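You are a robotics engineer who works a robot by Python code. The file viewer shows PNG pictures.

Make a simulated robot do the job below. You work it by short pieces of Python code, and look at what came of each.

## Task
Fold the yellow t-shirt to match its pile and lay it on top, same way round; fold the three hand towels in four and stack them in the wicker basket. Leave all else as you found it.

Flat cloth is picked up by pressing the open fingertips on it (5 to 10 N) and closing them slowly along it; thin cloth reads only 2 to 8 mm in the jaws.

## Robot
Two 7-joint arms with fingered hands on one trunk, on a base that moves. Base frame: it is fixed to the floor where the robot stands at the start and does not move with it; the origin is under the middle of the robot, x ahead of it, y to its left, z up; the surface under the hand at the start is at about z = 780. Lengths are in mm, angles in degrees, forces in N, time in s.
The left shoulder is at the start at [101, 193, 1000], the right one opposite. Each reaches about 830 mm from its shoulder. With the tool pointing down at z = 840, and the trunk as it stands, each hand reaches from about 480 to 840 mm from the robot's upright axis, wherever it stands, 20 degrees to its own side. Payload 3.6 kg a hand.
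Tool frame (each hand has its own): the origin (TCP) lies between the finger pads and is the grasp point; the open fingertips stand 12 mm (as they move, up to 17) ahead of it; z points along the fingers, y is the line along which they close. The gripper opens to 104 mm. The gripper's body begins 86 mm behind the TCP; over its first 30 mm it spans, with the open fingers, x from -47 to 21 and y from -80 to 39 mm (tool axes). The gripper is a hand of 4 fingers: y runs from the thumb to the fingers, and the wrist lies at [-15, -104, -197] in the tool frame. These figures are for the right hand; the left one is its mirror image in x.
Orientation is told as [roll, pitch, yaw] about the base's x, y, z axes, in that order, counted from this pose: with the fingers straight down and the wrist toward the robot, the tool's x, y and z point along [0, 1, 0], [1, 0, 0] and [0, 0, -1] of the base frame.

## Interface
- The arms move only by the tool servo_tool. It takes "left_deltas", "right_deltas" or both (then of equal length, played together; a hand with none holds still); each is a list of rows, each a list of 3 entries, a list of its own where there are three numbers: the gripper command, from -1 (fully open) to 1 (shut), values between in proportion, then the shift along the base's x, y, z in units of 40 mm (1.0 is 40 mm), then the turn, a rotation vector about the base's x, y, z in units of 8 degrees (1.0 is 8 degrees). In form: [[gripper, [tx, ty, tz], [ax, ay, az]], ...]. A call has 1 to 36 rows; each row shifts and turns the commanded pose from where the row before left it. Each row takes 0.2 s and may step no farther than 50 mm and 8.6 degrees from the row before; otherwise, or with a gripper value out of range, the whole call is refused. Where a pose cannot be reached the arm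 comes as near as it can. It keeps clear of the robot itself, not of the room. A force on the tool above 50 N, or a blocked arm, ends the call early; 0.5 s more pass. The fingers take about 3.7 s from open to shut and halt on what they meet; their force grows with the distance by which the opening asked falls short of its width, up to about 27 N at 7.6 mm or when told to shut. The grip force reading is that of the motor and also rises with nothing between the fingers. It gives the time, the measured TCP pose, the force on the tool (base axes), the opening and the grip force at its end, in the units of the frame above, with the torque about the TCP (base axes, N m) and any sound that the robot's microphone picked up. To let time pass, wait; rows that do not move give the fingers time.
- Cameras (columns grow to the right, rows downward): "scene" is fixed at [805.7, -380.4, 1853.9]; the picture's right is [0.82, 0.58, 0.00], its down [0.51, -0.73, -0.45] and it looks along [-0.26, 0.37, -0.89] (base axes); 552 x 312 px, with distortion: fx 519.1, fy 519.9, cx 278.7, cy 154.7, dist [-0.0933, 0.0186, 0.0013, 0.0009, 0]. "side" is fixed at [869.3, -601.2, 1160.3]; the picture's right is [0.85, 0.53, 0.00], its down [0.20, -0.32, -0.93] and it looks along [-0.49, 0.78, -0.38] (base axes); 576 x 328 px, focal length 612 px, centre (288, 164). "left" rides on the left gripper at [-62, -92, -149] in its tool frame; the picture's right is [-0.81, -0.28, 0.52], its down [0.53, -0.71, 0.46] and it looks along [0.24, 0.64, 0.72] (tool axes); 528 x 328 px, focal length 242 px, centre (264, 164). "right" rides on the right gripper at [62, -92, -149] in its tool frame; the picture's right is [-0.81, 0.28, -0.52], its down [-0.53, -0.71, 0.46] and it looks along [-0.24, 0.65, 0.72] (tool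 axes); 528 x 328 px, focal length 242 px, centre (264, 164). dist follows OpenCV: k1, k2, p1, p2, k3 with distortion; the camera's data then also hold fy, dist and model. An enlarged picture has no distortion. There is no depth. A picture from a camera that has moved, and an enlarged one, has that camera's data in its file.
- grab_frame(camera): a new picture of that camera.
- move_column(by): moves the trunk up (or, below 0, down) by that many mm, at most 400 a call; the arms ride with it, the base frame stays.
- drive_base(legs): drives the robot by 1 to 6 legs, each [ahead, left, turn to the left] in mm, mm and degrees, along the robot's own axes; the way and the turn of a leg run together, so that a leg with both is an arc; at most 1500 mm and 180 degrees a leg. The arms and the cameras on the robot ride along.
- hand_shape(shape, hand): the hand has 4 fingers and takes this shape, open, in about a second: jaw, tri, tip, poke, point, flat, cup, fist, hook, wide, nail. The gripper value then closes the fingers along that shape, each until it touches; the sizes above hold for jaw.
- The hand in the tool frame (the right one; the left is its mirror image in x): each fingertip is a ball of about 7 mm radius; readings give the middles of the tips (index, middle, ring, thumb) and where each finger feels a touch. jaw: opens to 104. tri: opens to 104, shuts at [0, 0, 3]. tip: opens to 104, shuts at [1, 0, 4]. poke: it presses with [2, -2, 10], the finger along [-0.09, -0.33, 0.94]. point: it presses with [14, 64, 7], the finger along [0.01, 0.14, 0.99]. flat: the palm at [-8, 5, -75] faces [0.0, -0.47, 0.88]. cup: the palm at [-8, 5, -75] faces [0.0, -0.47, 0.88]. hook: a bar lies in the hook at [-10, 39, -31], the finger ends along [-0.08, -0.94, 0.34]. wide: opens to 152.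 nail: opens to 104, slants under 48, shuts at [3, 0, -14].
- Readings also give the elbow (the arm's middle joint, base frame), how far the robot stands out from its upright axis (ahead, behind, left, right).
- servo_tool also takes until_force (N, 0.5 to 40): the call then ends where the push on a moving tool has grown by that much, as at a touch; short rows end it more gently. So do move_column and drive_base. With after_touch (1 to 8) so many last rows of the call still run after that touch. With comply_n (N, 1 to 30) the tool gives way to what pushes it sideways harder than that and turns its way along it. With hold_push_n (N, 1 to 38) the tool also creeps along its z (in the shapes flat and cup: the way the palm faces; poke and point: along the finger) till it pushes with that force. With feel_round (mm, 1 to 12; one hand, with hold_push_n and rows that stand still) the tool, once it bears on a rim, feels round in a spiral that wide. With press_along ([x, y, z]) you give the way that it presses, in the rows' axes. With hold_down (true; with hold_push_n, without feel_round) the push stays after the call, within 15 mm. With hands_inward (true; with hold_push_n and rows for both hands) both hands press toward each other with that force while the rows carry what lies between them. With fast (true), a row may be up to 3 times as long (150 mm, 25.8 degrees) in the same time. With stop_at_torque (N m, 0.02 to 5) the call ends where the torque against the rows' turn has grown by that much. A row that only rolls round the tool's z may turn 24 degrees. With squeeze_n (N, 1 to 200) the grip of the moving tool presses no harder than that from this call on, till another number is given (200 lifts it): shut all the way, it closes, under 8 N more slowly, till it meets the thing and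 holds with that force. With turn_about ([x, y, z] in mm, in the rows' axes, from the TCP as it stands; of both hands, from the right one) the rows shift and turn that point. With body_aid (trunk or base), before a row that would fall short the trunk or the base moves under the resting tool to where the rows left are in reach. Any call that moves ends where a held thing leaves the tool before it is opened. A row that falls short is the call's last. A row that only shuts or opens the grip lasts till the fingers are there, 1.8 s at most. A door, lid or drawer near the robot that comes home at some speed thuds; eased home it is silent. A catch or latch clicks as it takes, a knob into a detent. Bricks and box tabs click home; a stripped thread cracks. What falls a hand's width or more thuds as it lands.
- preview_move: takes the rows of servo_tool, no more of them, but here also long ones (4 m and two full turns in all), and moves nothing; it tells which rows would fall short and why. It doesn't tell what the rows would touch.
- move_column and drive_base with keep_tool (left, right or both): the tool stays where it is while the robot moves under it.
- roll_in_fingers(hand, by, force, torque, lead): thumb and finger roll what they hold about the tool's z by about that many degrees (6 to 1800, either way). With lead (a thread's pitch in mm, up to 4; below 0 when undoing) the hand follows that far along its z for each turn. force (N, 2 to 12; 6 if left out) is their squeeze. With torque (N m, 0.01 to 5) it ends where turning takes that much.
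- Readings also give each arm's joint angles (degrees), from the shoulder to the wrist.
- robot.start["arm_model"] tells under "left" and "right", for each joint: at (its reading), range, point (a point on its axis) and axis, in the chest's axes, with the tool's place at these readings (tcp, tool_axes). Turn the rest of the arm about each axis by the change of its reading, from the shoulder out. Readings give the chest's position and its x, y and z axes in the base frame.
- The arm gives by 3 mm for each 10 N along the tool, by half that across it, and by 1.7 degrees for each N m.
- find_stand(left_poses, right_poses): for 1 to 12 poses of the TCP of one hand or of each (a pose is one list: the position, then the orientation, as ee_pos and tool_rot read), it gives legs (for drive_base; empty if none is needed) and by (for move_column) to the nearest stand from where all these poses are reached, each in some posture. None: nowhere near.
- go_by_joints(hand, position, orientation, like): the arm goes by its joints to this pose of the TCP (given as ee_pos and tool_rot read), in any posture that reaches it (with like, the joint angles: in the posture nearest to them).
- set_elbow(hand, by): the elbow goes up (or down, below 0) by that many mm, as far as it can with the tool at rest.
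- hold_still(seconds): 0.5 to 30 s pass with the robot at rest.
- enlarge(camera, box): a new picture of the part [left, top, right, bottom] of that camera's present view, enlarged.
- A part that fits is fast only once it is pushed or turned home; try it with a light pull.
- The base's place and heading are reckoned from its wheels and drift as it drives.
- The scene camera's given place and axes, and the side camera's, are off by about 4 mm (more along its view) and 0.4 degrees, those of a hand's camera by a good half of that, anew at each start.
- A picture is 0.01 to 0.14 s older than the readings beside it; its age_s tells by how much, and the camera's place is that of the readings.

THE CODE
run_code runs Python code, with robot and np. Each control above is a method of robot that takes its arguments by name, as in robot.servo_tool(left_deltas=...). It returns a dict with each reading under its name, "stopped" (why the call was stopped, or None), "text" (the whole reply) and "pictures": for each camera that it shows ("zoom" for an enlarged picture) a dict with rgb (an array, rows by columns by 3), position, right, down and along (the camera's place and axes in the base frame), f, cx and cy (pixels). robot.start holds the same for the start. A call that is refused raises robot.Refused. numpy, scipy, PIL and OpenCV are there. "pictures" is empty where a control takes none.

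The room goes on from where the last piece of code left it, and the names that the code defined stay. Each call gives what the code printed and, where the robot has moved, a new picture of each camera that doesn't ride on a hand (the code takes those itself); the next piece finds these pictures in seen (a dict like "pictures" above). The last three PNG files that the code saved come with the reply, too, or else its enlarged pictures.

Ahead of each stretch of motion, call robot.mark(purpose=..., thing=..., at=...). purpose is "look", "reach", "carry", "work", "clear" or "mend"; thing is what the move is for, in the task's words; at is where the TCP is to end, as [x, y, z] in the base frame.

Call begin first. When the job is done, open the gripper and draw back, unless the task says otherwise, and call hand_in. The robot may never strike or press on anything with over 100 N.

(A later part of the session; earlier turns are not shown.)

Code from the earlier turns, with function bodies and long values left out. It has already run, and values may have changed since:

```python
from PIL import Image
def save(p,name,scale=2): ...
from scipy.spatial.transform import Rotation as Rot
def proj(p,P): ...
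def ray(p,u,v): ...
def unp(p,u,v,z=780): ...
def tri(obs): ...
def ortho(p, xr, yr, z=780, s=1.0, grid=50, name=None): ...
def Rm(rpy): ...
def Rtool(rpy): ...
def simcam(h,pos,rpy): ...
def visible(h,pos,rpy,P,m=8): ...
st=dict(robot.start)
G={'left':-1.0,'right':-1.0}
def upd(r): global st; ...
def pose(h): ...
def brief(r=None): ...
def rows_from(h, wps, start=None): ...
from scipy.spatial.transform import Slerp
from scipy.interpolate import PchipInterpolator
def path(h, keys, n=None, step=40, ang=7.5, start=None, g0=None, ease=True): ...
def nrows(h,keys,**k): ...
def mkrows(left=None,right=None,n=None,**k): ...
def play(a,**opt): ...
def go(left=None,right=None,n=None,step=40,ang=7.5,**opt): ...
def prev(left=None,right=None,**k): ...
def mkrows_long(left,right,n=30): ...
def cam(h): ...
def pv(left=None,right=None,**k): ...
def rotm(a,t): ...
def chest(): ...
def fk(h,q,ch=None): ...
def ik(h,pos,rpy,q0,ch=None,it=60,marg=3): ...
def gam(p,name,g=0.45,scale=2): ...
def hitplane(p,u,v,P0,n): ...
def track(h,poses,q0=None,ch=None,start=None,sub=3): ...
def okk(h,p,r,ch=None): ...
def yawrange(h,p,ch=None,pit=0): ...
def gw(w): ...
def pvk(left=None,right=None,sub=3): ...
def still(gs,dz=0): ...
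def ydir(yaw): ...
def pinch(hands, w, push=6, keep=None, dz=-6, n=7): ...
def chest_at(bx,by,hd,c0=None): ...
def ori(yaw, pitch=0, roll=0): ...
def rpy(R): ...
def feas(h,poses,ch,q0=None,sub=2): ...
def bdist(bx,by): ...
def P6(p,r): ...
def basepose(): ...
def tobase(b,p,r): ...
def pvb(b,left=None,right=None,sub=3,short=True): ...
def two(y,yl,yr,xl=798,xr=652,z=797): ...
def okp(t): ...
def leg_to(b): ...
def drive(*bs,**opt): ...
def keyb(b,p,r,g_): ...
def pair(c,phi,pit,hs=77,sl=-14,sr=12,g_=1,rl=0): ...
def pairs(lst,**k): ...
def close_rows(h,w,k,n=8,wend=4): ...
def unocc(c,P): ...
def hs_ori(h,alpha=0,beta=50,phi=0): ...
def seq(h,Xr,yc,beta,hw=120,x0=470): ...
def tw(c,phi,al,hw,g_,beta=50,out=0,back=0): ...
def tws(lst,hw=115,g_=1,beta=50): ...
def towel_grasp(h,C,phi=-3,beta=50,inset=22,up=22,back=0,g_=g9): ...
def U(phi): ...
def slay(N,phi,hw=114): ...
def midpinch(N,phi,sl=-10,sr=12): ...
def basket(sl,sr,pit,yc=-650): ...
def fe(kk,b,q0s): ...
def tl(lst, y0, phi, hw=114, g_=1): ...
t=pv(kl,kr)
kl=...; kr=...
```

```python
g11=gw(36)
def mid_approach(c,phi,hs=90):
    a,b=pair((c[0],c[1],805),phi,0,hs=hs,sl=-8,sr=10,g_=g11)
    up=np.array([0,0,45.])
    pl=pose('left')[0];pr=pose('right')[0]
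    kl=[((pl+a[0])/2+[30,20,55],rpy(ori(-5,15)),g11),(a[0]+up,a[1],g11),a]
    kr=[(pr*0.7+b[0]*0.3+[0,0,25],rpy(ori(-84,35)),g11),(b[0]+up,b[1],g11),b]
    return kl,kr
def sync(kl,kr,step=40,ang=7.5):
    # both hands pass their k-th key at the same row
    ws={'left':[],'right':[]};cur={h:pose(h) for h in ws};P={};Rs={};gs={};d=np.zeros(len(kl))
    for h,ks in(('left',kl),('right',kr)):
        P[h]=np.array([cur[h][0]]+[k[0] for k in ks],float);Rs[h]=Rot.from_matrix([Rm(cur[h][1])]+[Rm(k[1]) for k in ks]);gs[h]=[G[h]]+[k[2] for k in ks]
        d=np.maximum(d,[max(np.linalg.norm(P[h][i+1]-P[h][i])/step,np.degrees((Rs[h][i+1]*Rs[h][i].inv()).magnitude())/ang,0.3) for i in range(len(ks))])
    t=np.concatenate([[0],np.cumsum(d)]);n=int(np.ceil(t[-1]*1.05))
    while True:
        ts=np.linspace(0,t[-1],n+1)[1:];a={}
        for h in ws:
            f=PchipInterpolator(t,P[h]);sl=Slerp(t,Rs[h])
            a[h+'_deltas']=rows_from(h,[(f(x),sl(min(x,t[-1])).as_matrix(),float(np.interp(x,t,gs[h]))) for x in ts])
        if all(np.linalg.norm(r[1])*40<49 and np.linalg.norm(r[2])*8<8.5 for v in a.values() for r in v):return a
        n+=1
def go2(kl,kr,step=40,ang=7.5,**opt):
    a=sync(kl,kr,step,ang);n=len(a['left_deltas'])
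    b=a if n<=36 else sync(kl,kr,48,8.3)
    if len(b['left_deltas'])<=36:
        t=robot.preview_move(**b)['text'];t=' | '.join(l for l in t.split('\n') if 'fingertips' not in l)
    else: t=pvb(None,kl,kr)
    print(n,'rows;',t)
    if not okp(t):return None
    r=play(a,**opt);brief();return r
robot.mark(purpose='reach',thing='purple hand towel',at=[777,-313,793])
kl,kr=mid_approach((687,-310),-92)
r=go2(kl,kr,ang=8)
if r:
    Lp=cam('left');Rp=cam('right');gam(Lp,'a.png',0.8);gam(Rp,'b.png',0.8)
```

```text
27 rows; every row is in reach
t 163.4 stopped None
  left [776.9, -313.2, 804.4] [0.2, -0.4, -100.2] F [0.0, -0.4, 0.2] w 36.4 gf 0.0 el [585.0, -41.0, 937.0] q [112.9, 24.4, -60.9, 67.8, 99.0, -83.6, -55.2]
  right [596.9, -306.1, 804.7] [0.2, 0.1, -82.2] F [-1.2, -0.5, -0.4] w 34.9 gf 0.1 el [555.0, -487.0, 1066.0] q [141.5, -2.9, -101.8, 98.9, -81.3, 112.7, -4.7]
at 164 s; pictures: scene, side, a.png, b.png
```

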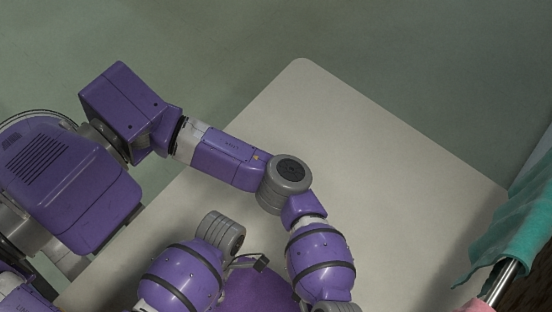

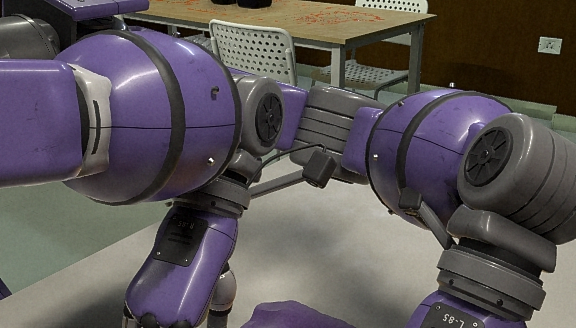

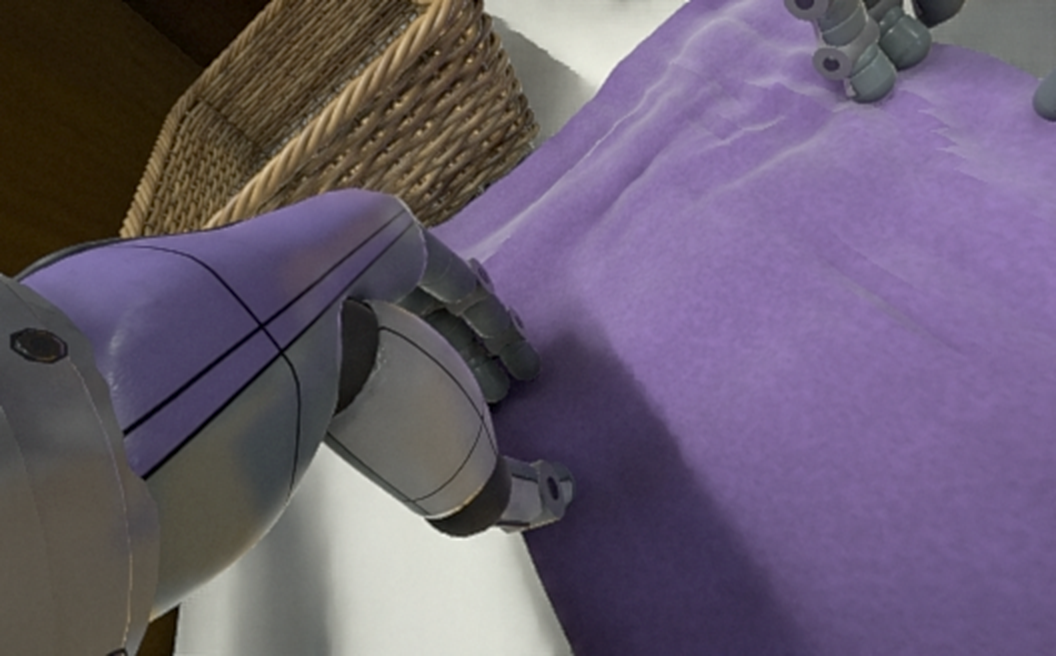

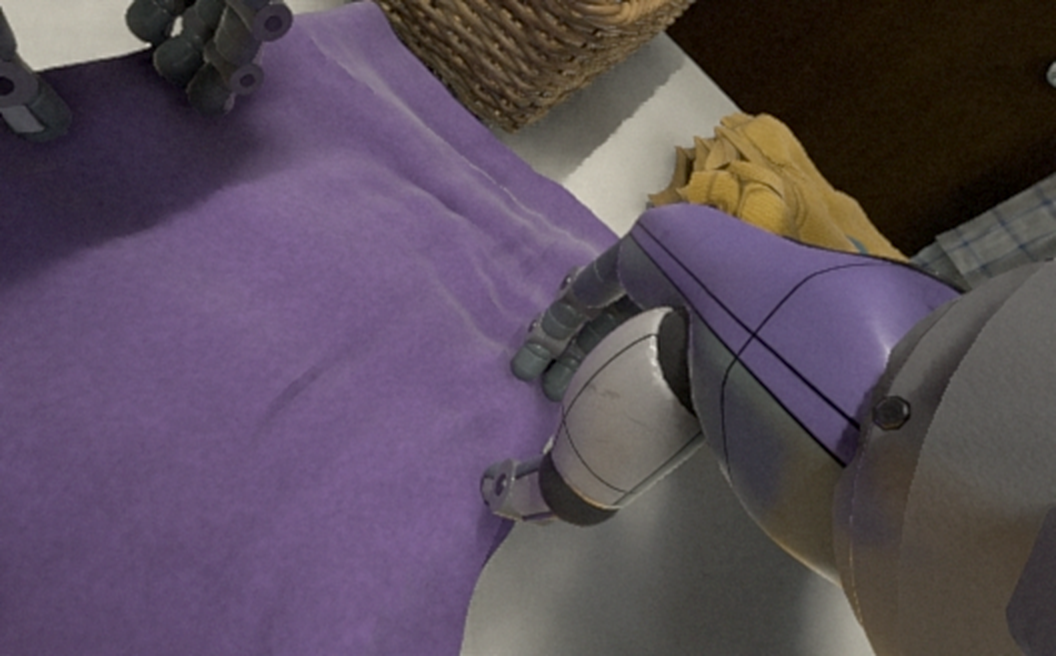

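```python
def mid_pinch(w=44,dl=(0,0),dr=(0,0),push=7):
    a={}
    for h,d in(('left',dl),('right',dr)):
        a[h+'_deltas']=[[gw(w),[d[0]/80,d[1]/80,-2/40],[0,0,0]]]*2+still([gw(w)]*5)+still(list(np.linspace(gw(w),gw(4),9)[1:])+[1,1,1])
    play(a,hold_push_n=push);brief();print(st['left_fingertips'],st['right_fingertips'])
mid_pinch(dr=(6,0))
Lp=cam('left');Rp=cam('right');gam(Lp,'a.png',0.8);gam(Rp,'b.png',0.8)
```

```text
t 169.6 stopped None
  left [776.3, -313.5, 797.2] [0.3, -0.6, -100.2] F [-1.5, -0.8, 6.8] w 8.6 gf 26.7 el [584.0, -41.0, 932.0] q [112.0, 24.4, -60.7, 67.9, 98.6, -83.1, -55.7]
  right [603.4, -306.7, 796.1] [0.3, 0.0, -82.2] F [-1.4, -1.1, 6.9] w 9.6 gf 26.9 el [556.0, -486.0, 1061.0] q [140.7, -3.1, -102.9, 97.6, -82.7, 112.0, -5.8]
[[-0.8, 12.8, 3.8], [11.5, 11.4, 2.9], [27.5, 7.0, 0.9], [-0.6, -5.4, 0.7]] [[6.4, 12.5, 3.7], [-10.8, 11.2, 3.4], [-27.8, 8.2, 1.0], [2.0, -4.9, 0.3]]
at 170 s; pictures: scene, side, a.png, b.png
```

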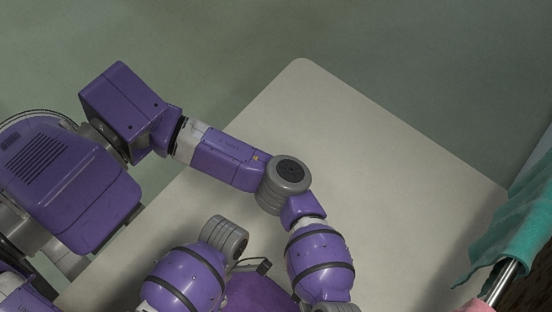

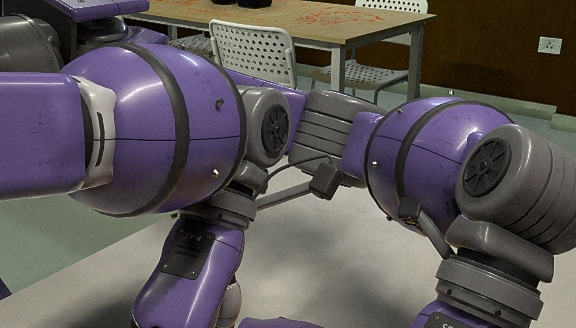

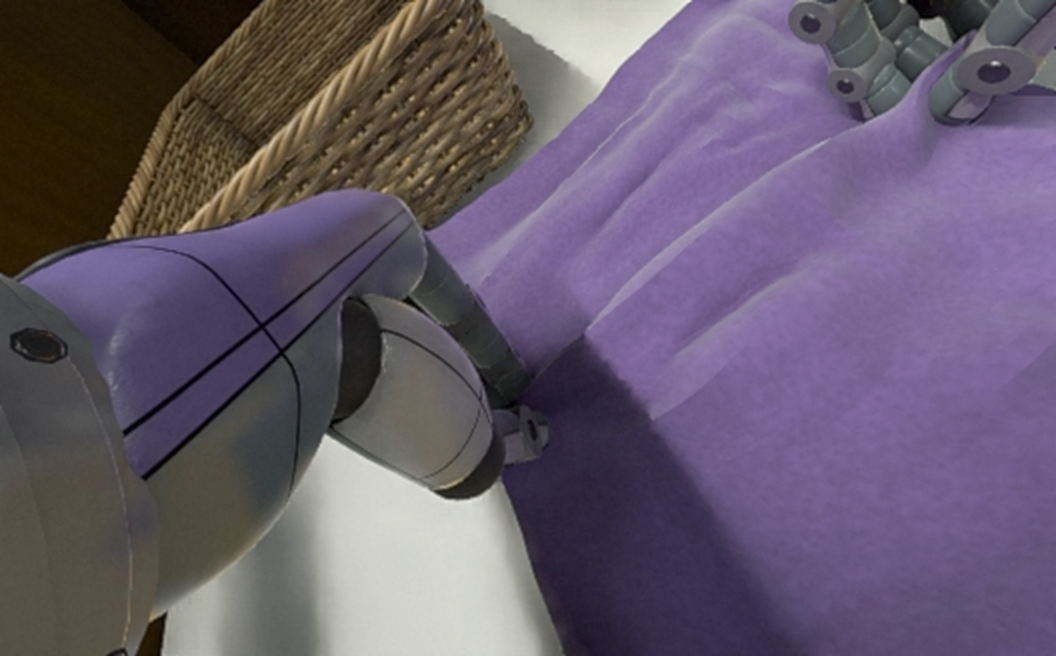

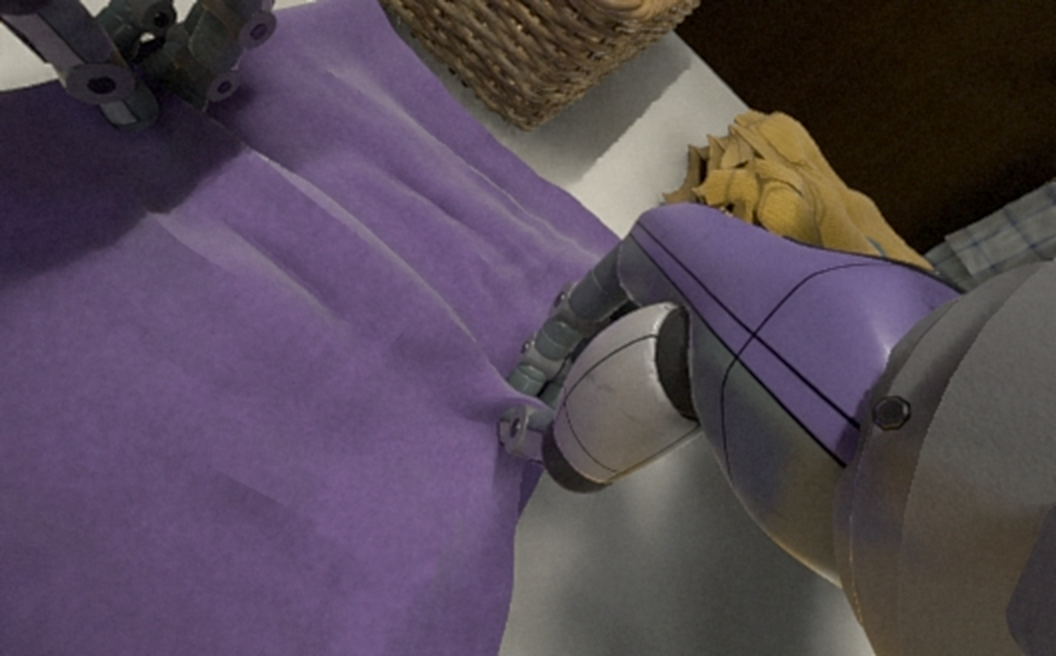

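```python
robot.mark(purpose='work',thing='purple hand towel',at=[776,-325,950])
kl,kr=pairs([((690,-312,820),-92,0),((692,-322,865),-91,-3)],hs=86.5,sl=-8,sr=10)
r=go2(kl,kr,step=14)
Lp=cam('left');Rp=cam('right');gam(Lp,'a.png',0.8);gam(Rp,'b.png',0.8)
e=robot.enlarge(camera='scene',box=[170,230,330,312]); gam(e['pictures']['zoom'],'c.png',0.8)
```

```text
6 rows; every row is in reach
t 171.3 stopped None
  left [779.1, -322.9, 861.4] [-0.1, -2.8, -98.7] F [-0.4, -0.4, 0.0] w 7.8 gf 26.6 el [591.0, -50.0, 961.0] q [117.5, 22.7, -57.8, 66.0, 100.9, -86.9, -51.2]
  right [604.9, -320.0, 861.3] [-0.2, -2.8, -81.0] F [-0.3, -0.5, -0.2] w 9.0 gf 27.0 el [541.0, -491.0, 1113.0] q [150.5, -1.9, -101.3, 97.9, -75.5, 115.1, -10.7]
at 171 s; pictures: scene, side, a.png, b.png, c.png
```

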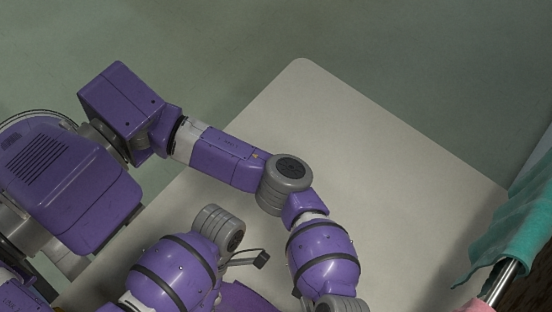

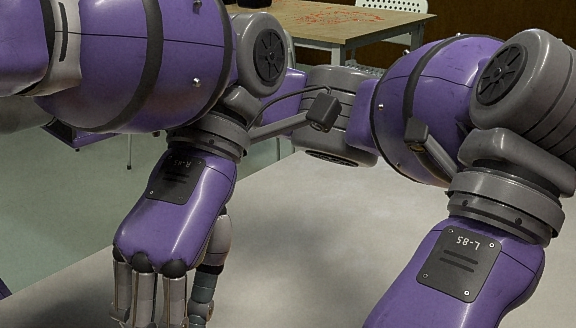

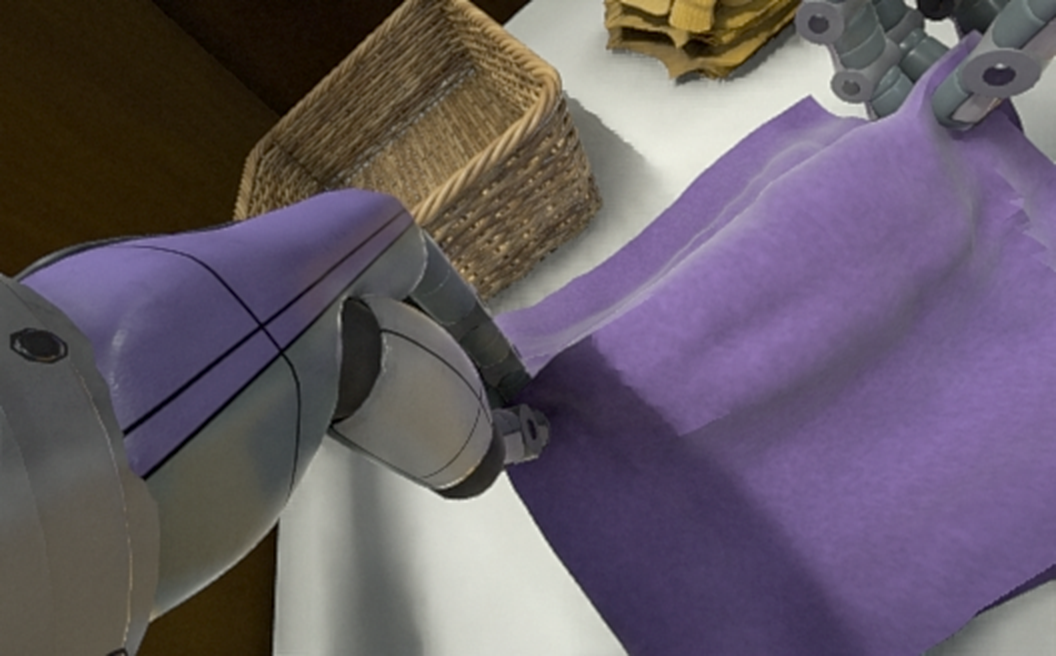

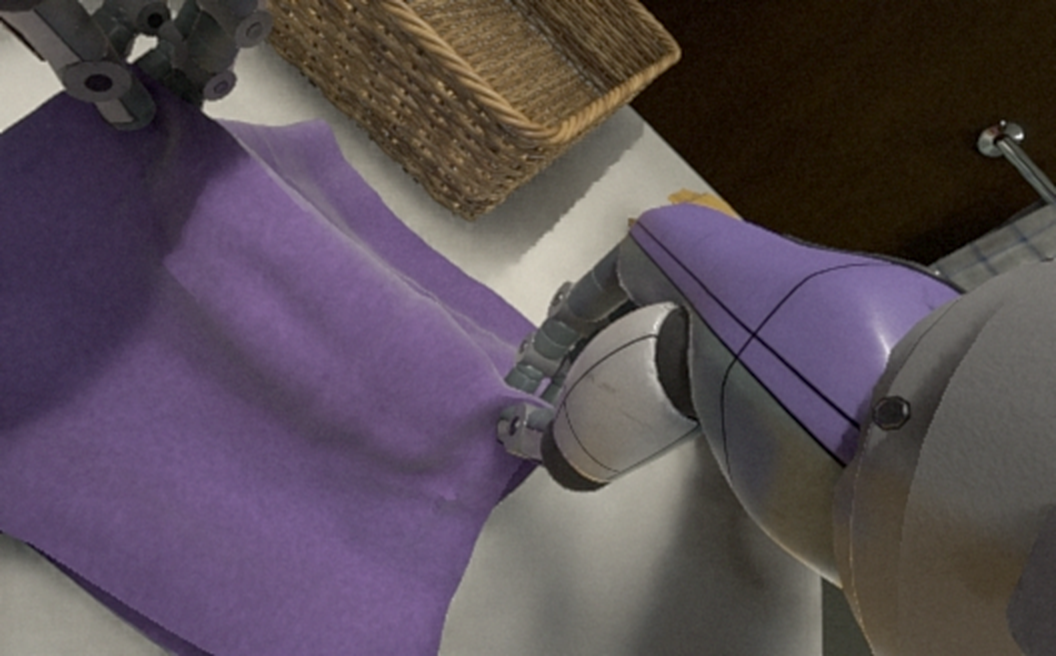

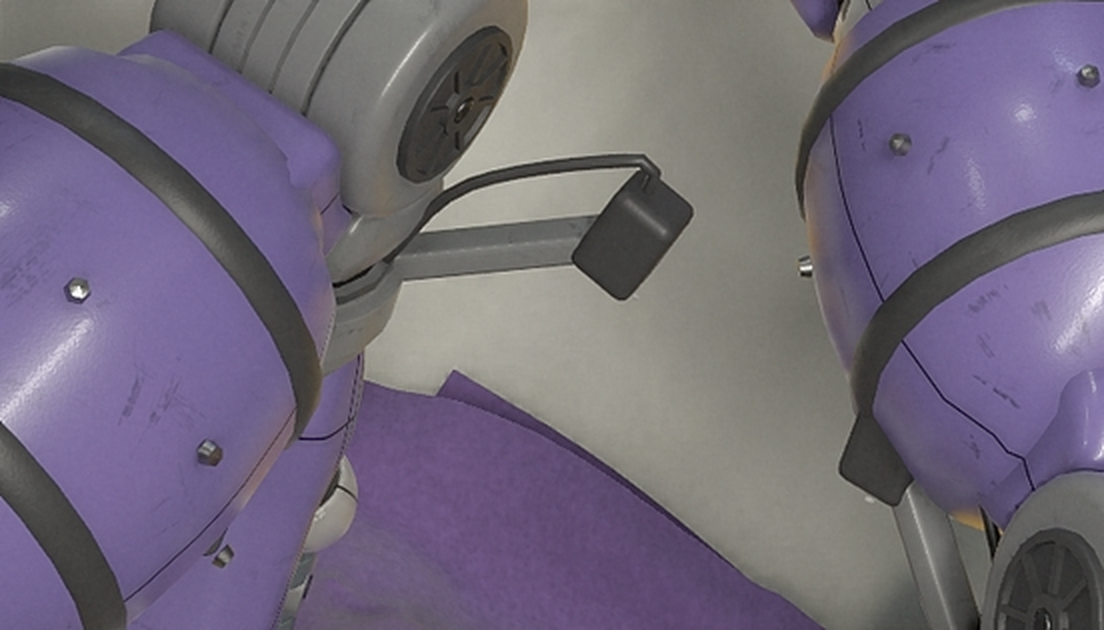

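```python
robot.mark(purpose='carry',thing='purple hand towel',at=[862,-568,815])
kl,kr=pairs([((702,-340,920),-85,-6),((722,-380,975),-67,-10),((728,-450,1042),-32,-20),((742,-600,1045),-8,-22,dict(sr=3)),((745,-648,1000),-4,-22,dict(sr=2))],hs=86.5,sl=-8,sr=10)
r=go2(kl,kr,step=24,ang=6)
if r:
    Lp=cam('left');Rp=cam('right');gam(Lp,'a.png',0.8);gam(Rp,'b.png',0.8)
```

```text
24 rows; left hand would fall short: row 19 (row 19: the arm would meet the other arm; short by 12.0 mm and 2.0 degrees; the last pose is in reach with the trunk moved by 200.0 mm; with body_aid the robot looks for a place from which the rows are in reach) | right hand would fall short: row 6, 7, 8, 9, 10, 11, 12, 17, 19 (row 6: the arm would meet the robot's body; short by 19.0 mm and 4.0 degrees; another posture of the arm reaches the last pose; with body_aid the robot looks for a place from which the rows are in reach)
at 171 s; pictures: scene, side
```

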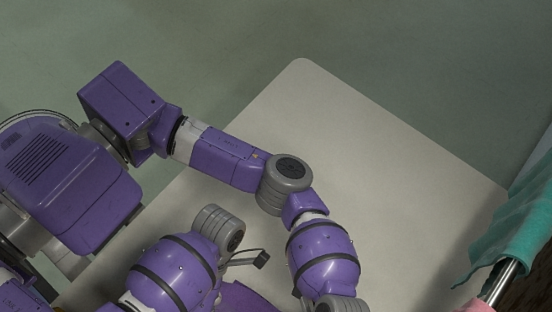

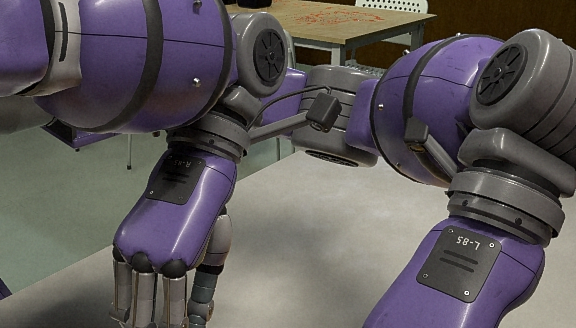

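```python
def pvs(kl,kr,step=30,ang=7):
    a=sync(kl,kr,step,ang)
    t=robot.preview_move(**a)['text'];t=' | '.join(l for l in t.split('\n') if 'fingertips' not in l)
    import re
    return len(a['left_deltas']),re.sub(r'; (another posture|with body_aid|the last pose|no clear|it does).*?(\)(?= \|)|\)$)',')',t)
def swing(x1,sl,sr,pit):
    return pairs([((x1-15,-335,912),-82,-4,dict(sl=-9,sr=12)),((x1,-350,950),-55,-8,dict(sl=-12,sr=14)),((x1+5,-400,1025),-25,-18,dict(sl=-14,sr=12)),((742,-560,1040),-8,pit,dict(sl=sl,sr=sr+2)),((745,-648,1000),-4,pit)],hs=86.5,sl=sl,sr=sr)
for x1 in(735,755):
    for sl,sr,pit in((-14,4,-22),(-18,2,-22),(-12,4,-15)):
        kl,kr=swing(x1,sl,sr,pit)
        b_=pairs([((750,-650,935),-4,pit),((858,-657,815),-4,pit)],hs=86.5,sl=sl,sr=sr)
        print(x1,sl,sr,pit,pvs(kl+b_[0],kr+b_[1]))
```

```text
735 -14 4 -22 (29, 'every row is in reach')
735 -18 2 -22 (29, 'every row is in reach')
735 -12 4 -15 (29, 'every row is in reach')
755 -14 4 -22 (29, 'every row is in reach')
755 -18 2 -22 (29, 'every row is in reach')
755 -12 4 -15 (29, 'every row is in reach')
at 171 s; pictures: scene, side
```

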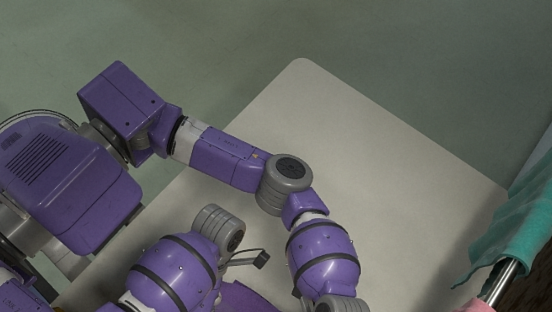

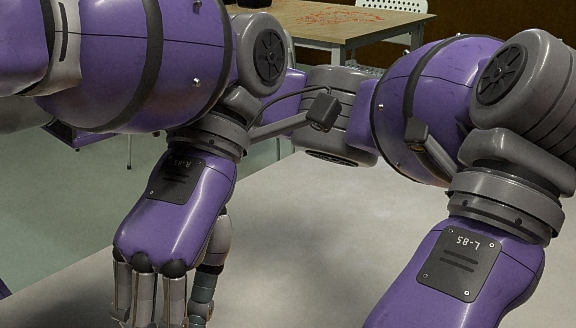

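```python
def swing(x1=742,sl=-13,sr=4,pit=-18,hs=86.5,y0=-335):
    return pairs([((x1-20,y0,915),-82,-4,dict(sl=-9,sr=12)),((x1,y0-15,965),-55,-8,dict(sl=-12,sr=14)),((x1+3,-400,1032),-25,-16,dict(sl=-14,sr=12)),((745,-560,1040),-8,pit,dict(sl=sl,sr=sr+2)),((748,-652,1000),-4,pit)],hs=hs,sl=sl,sr=sr)
r=go2(*swing(),step=24,ang=6)
if r:
    Lp=cam('left');Rp=cam('right');gam(Lp,'a.png',0.8);gam(Rp,'b.png',0.8)
```

```text
26 rows; every row is in reach
t 176.9 stopped None
  left [753.7, -565.4, 999.3] [0.0, -17.7, -17.2] F [-0.2, 0.0, -1.2] w 7.0 gf 27.2 el [565.0, -223.0, 1101.0] q [147.0, -8.9, -83.5, 70.3, 55.4, -79.7, 70.6]
  right [742.1, -739.2, 999.8] [0.1, -17.9, -0.1] F [-0.2, -0.3, -0.5] w 2.4 gf 26.9 el [325.0, -803.0, 1032.0] q [142.6, 74.7, -78.7, 95.7, -99.0, 62.1, -162.2]
at 177 s; pictures: scene, side, a.png, b.png
```

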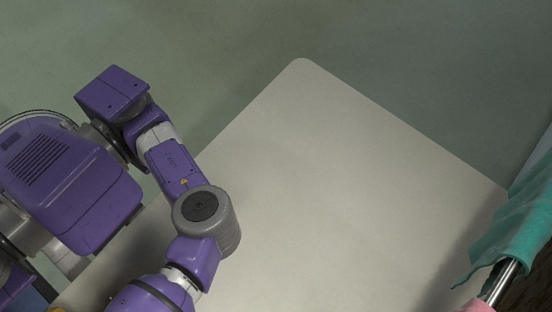

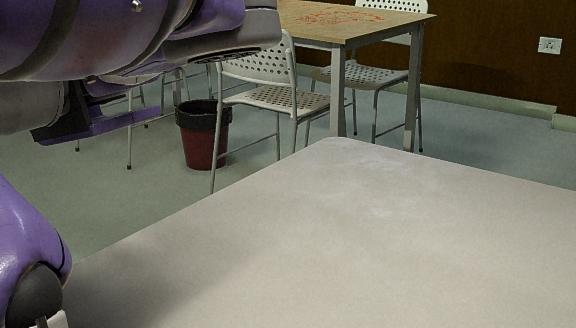

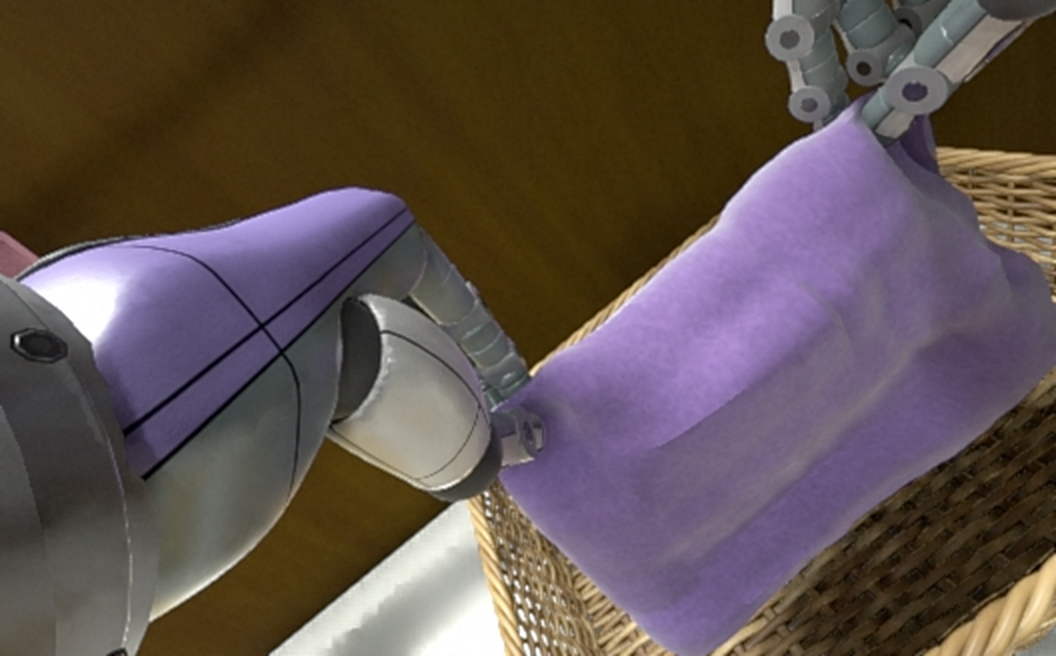

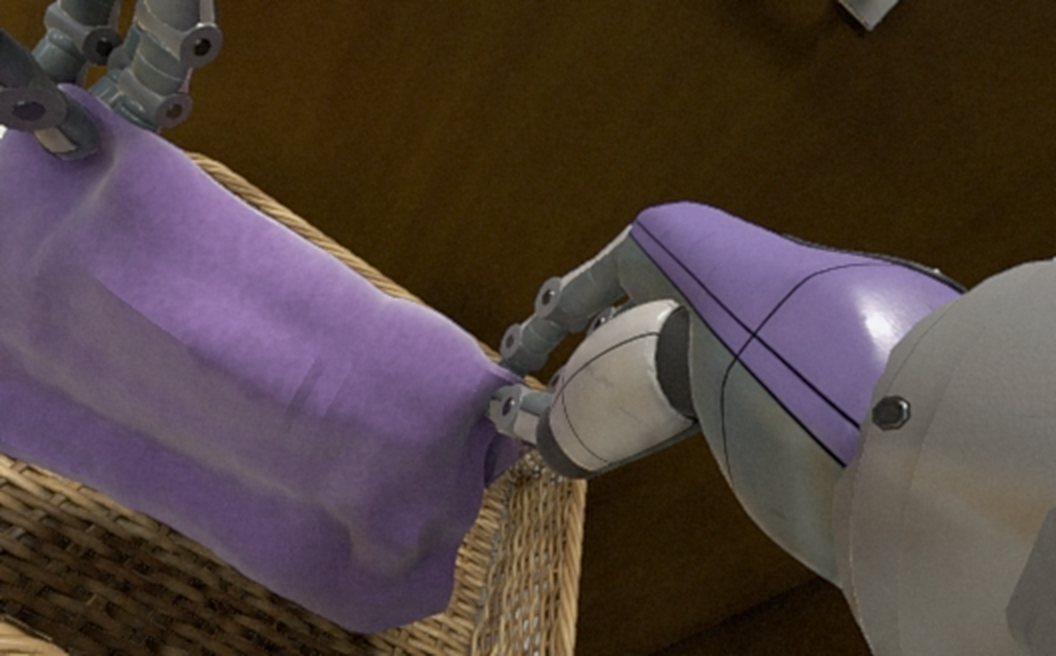

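```python
def basket_lay(z0,hs=86.5,L=130,x0=724,x1=853):
    def c(x,z): return (x,-655-(x-724)*0.07,z)
    return pairs([(c(x0,z0+L+8),-4,-18),(c(x0+28,z0+L-8),-4,-18),(c((x0+28+x1)/2,z0+(L+14)/2),-4,-16),(c(x1,z0+24),-4,-14)],hs=hs,sl=-13,sr=4)
r=go2(*basket_lay(790),step=15,until_force=None) if False else go2(*basket_lay(790),step=15)
if r:
    Lp=cam('left');Rp=cam('right');gam(Lp,'a.png',0.8);gam(Rp,'b.png',0.8)
```

```text
18 rows; every row is in reach
t 182.0 stopped None
  left [858.7, -577.9, 815.7] [-0.2, -14.4, -17.0] F [-1.1, -0.4, 1.5] w 6.9 gf 26.9 el [554.0, -282.0, 991.0] q [126.6, -20.6, -92.4, 34.5, 49.1, -53.9, 58.7]
  right [846.6, -749.3, 815.7] [0.0, -14.3, 0.3] F [-1.2, -0.4, 1.6] w 2.4 gf 26.6 el [408.0, -771.0, 988.0] q [124.2, 59.2, -87.5, 71.8, -100.0, 37.8, -169.2]
at 182 s; pictures: scene, side, a.png, b.png
```

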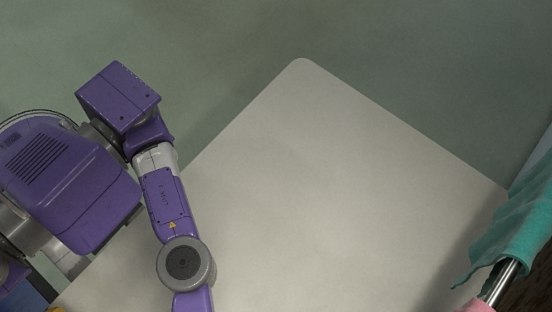

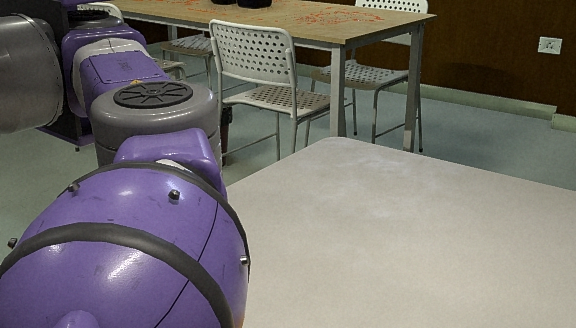

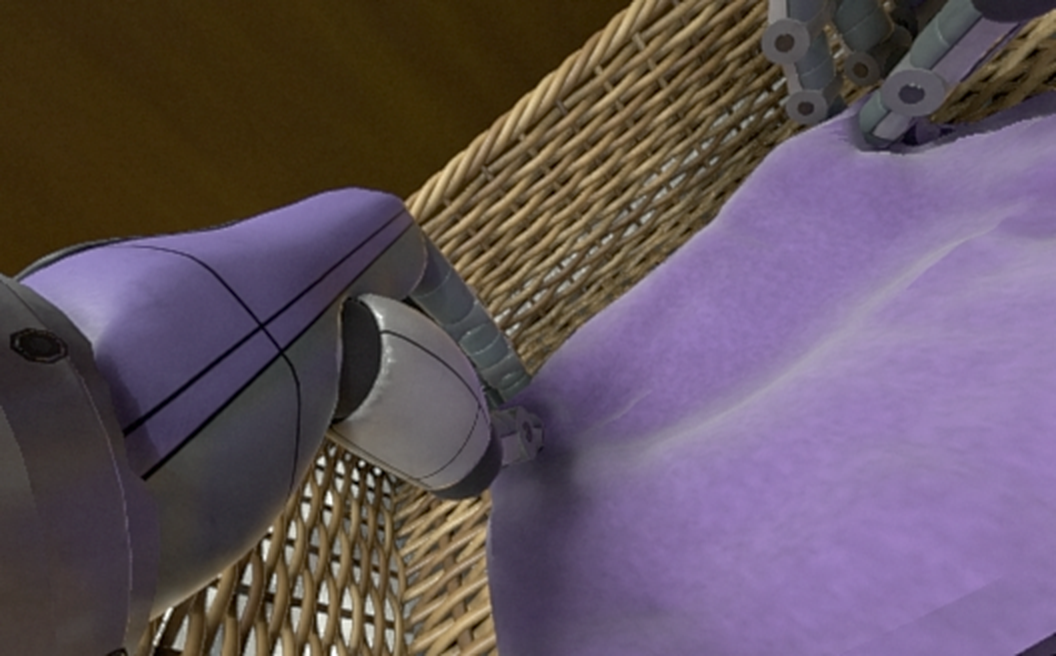

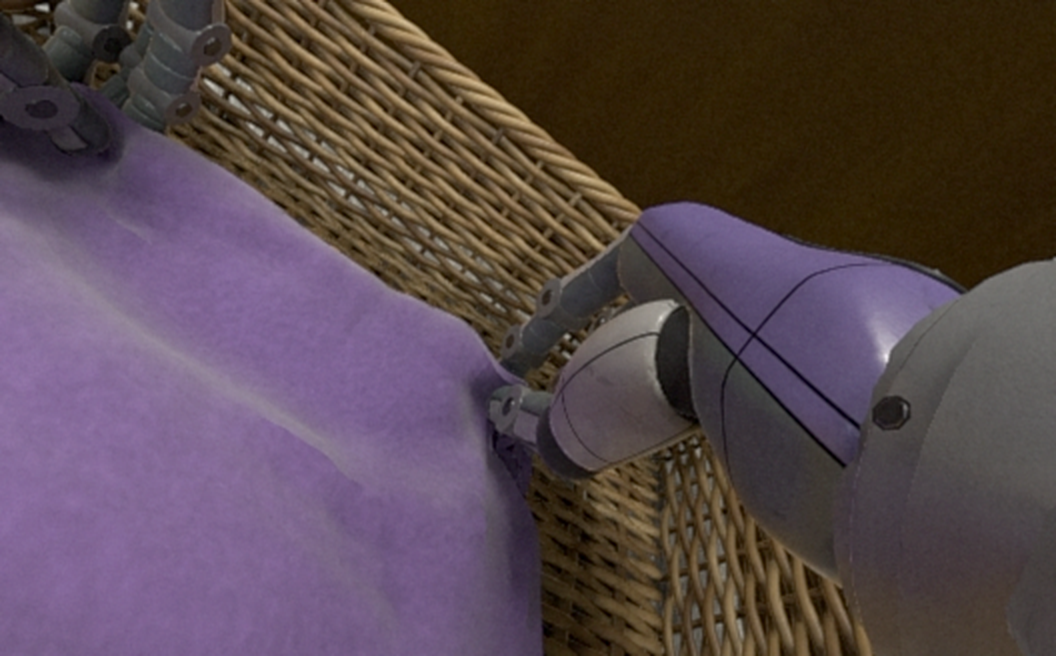

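```python
robot.mark(purpose='clear',thing='purple hand towel',at=[745,-560,960])
def basket_release(z,hs=86.5):
    p=(pose('left')[0]+pose('right')[0])/2
    kl,kr=pairs([((p[0],p[1],p[2]+9),-4,-14)],hs=hs,sl=-13,sr=4,g_=gw(26))
    go(left=kl,right=kr,n=4)
    kl,kr=pairs([((p[0]-6,p[1],p[2]+55),-4,-14),((735,-650,z),-4,-4)],hs=hs,sl=-15,sr=3,g_=gw(40))
    return go2(kl,kr,step=30)
r=basket_release(955)
Lp=cam('left');Rp=cam('right');gam(Lp,'a.png',0.8);gam(Rp,'b.png',0.8)
a=ortho(Lp,(650,950),(-860,-470),z=805,s=1.5);b=ortho(Rp,(650,950),(-860,-470),z=805,s=1.5);Image.fromarray(np.hstack([a,b])).save('c.png')
```

```text
t 183.3 stopped None
  left [859.6, -577.1, 823.1] [0.1, -14.0, -17.1] F [0.0, -0.6, 0.0] w 30.6 gf 0.1 el [553.0, -284.0, 991.0] q [125.9, -21.1, -87.8, 33.4, 46.4, -55.5, 56.0]
  right [847.0, -750.0, 823.0] [0.0, -14.3, -0.2] F [-0.3, -0.2, 0.1] w 32.6 gf 0.0 el [408.0, -771.0, 992.0] q [124.9, 59.2, -87.4, 72.0, -100.6, 38.8, -168.4]
7 rows; every row is in reach
t 185.5 stopped None
  left [741.2, -563.7, 954.6] [0.3, -4.0, -18.8] F [0.1, -0.3, -0.2] w 40.4 gf 0.2 el [563.0, -237.0, 1088.0] q [144.8, -11.7, -83.9, 62.0, 67.1, -80.5, 62.4]
  right [729.5, -736.3, 954.4] [-0.1, -3.6, -1.0] F [-0.5, -0.5, -0.1] w 39.4 gf 0.1 el [347.0, -796.0, 1039.0] q [144.6, 70.4, -84.7, 90.9, -95.5, 71.9, -163.0]
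at 186 s; pictures: scene, side, a.png, b.png, c.png
```

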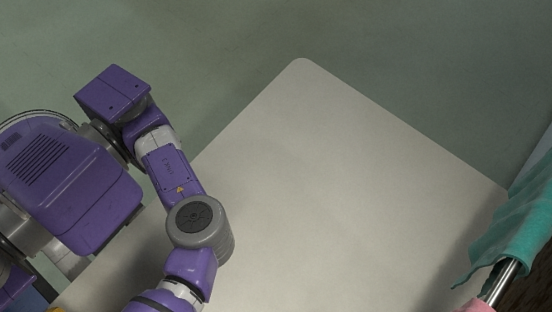

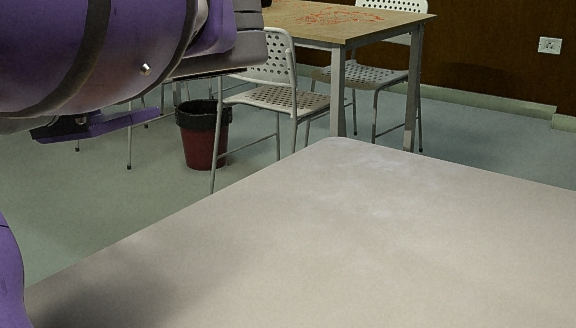

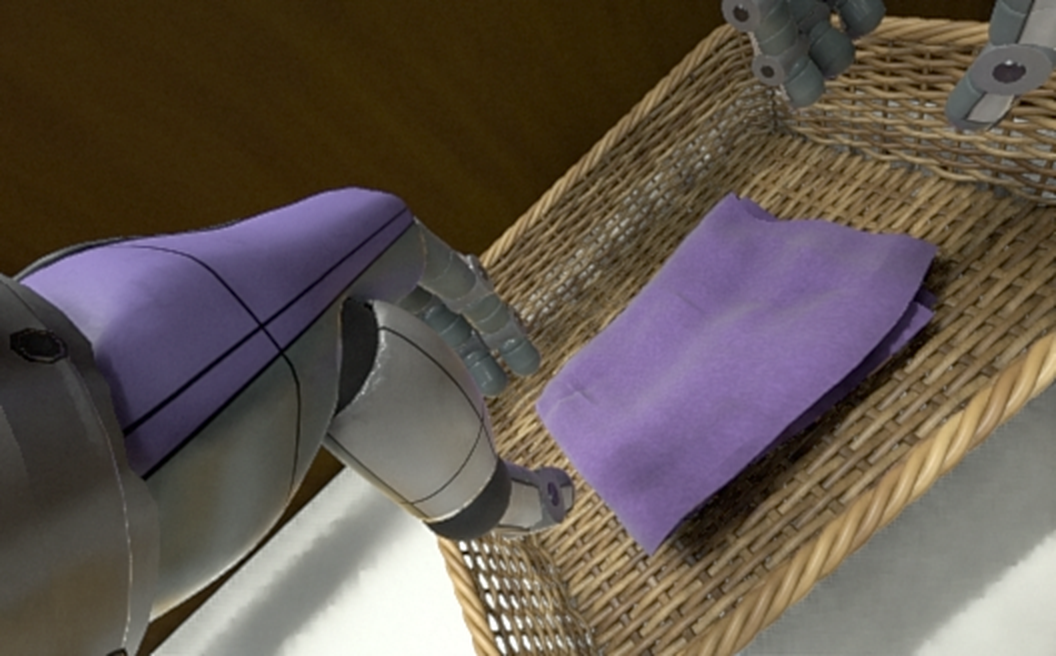

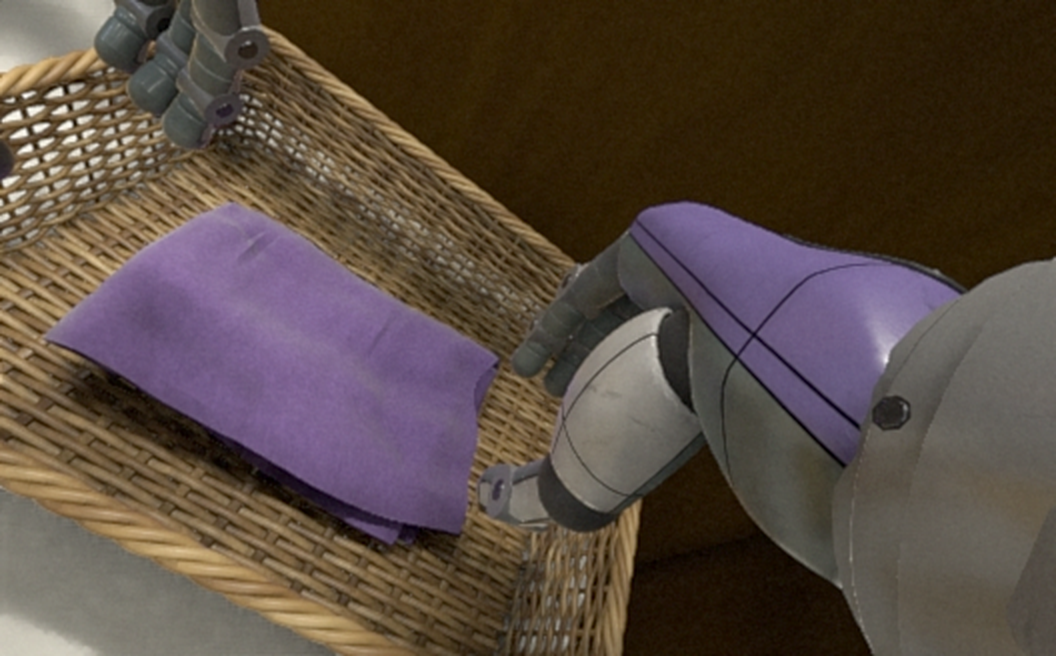

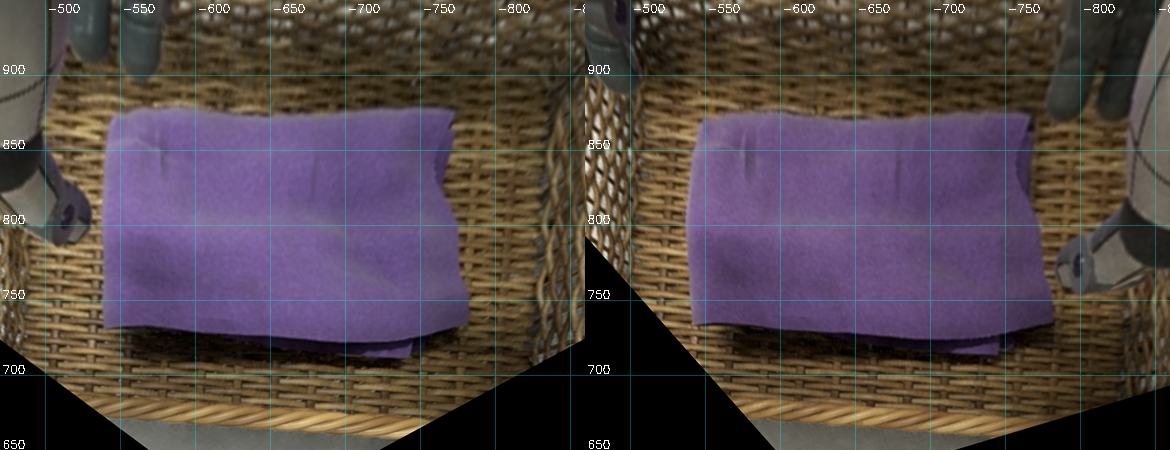

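```python
L14,R14=Lp,Rp
e=robot.enlarge(camera='right',box=[140,200,270,290]); Za=e['pictures']['zoom']; gam(Za,'a.png',0.6)
e=robot.enlarge(camera='left',box=[390,90,500,200]); Zb=e['pictures']['zoom']; gam(Zb,'b.png',0.6)
print(tri([(L14,937/2,243/2),(R14,461/2,533/2)]),tri([(L14,934/2,314/2),(R14,390/2,544/2)]),tri([(L14,652/2,554/2),(R14,46/2,340/2)]),tri([(L14,733/2,193/2),(R14,497/2,356/2)]))
```

```text
(array([ 735.3, -781.5,  807.9]), [0.050887756492834224, 0.05088775649281798]) (array([ 714.1, -744.5,  801. ]), [0.7980070229759446, 0.798007022975994]) (array([ 736.6, -538.8,  793.6]), [0.6980636530903169, 0.6980636530901]) (array([ 852. , -756.3,  831.4]), [0.34754167547989356, 0.34754167547991516])
at 186 s; pictures: a.png, b.png
```

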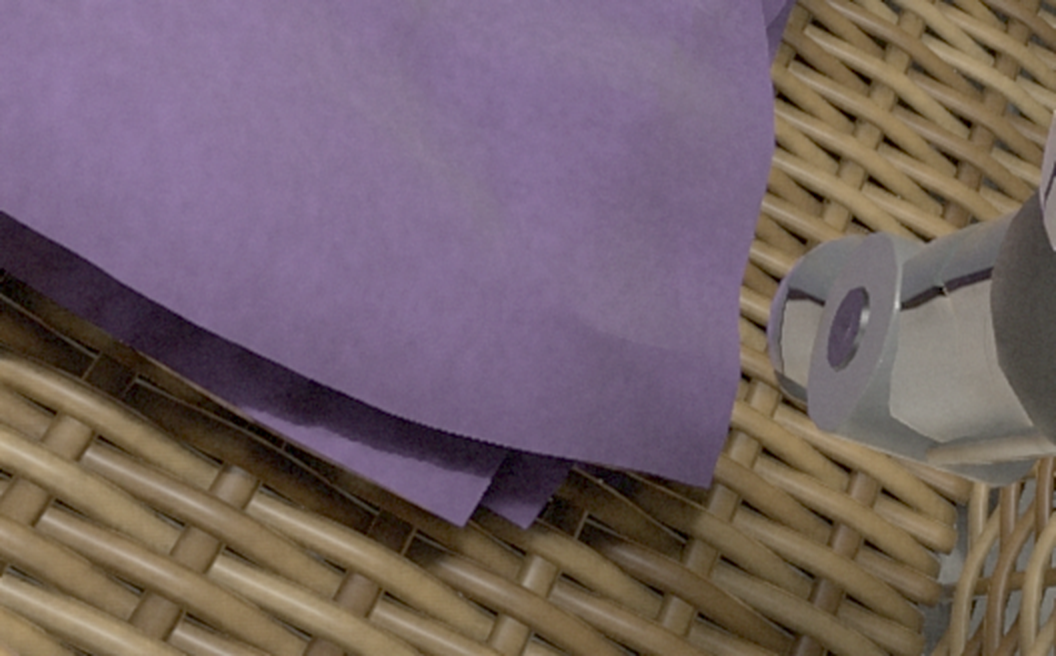

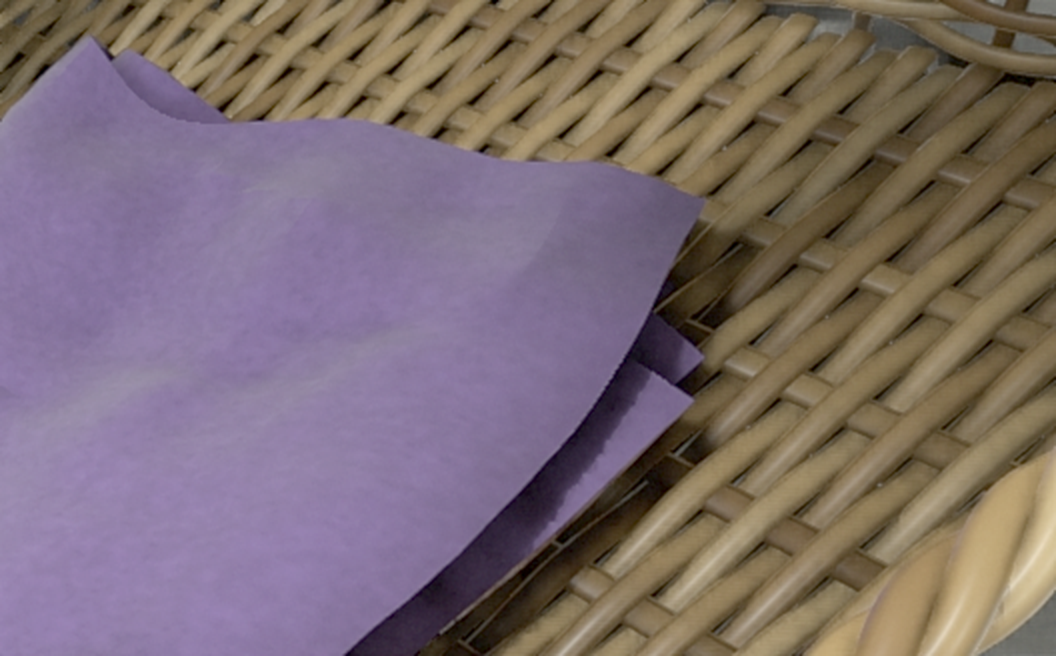

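```python
robot.mark(purpose='reach',thing='pink hand towel',at=[930,-155,1028])
BL=np.array([935,-131,1008.]);BR=np.array([913.8,-392.7,996.6])
def mixo(r1,r2,s):
    return rpy(Slerp([0,1],Rot.from_matrix([Rm(r1),Rm(r2)]))(s).as_matrix())
a=towel_grasp('left',BL,phi=-4,back=135);b=towel_grasp('right',BR,phi=-4,back=135)
kl=[((740,-330,1020),mixo(pose('left')[1],a[1],0.45),gw(50)),a];kr=[((720,-640,1030),mixo(pose('right')[1],b[1],0.5),gw(50)),b]
print(a,b)
for h,k in(('left',kl),('right',kr)):
    o=track(h,[(x[0],x[1]) for x in k],q0=st[h+'_joint angles'],ch=chest(),sub=6)
    print(h,[(np.round(fk(h,e[0])[2][3]),round(e[1])) for e in o])
r=go2(kl,kr)
if r:
    Lp=cam('left');Rp=cam('right');gam(Lp,'a.png',0.8);gam(Rp,'b.png',0.8)
```

```text
(array([ 854.1,  -43.7, 1030. ]), (np.float64(-90.0), np.float64(-1.2722218725854067e-14), np.float64(36.00000000000001)), -0.23076923076923084) (array([ 821.6, -467.9, 1018.6]), (np.float64(90.0), np.float64(-1.2722218725854067e-14), np.float64(-44.000000000000014)), -0.23076923076923084)
left [(array([ 542.,   63., 1036.]), 0), (array([394., 176., 977.]), 0)]
right [(array([ 291., -811., 1022.]), 0), (array([ 447., -575.,  767.]), 3)]
15 rows; every row is in reach
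t 190.6 stopped stopped in row 15 (right hand): the arm was blocked (forearm on something outside); the commanded pose is now the measured one
  left [848.8, -52.4, 1030.4] [-88.9, -0.7, 35.4] F [0.5, -0.7, -0.9] w 62.0 gf 0.0 el [393.0, 177.0, 981.0] q [102.7, 80.4, -58.4, 108.4, 26.2, -16.8, 149.9]
  right [815.3, -475.4, 1044.3] [88.6, -2.5, -43.5] F [-0.6, 0.2, -0.7] w 63.7 gf 0.1 el [438.0, -702.0, 850.0] q [86.4, 38.0, -29.0, 118.2, -161.9, 54.3, -55.4]
at 191 s; hardest press of base, trunk or arm so far: 59 N; pictures: scene, side, a.png, b.png
```

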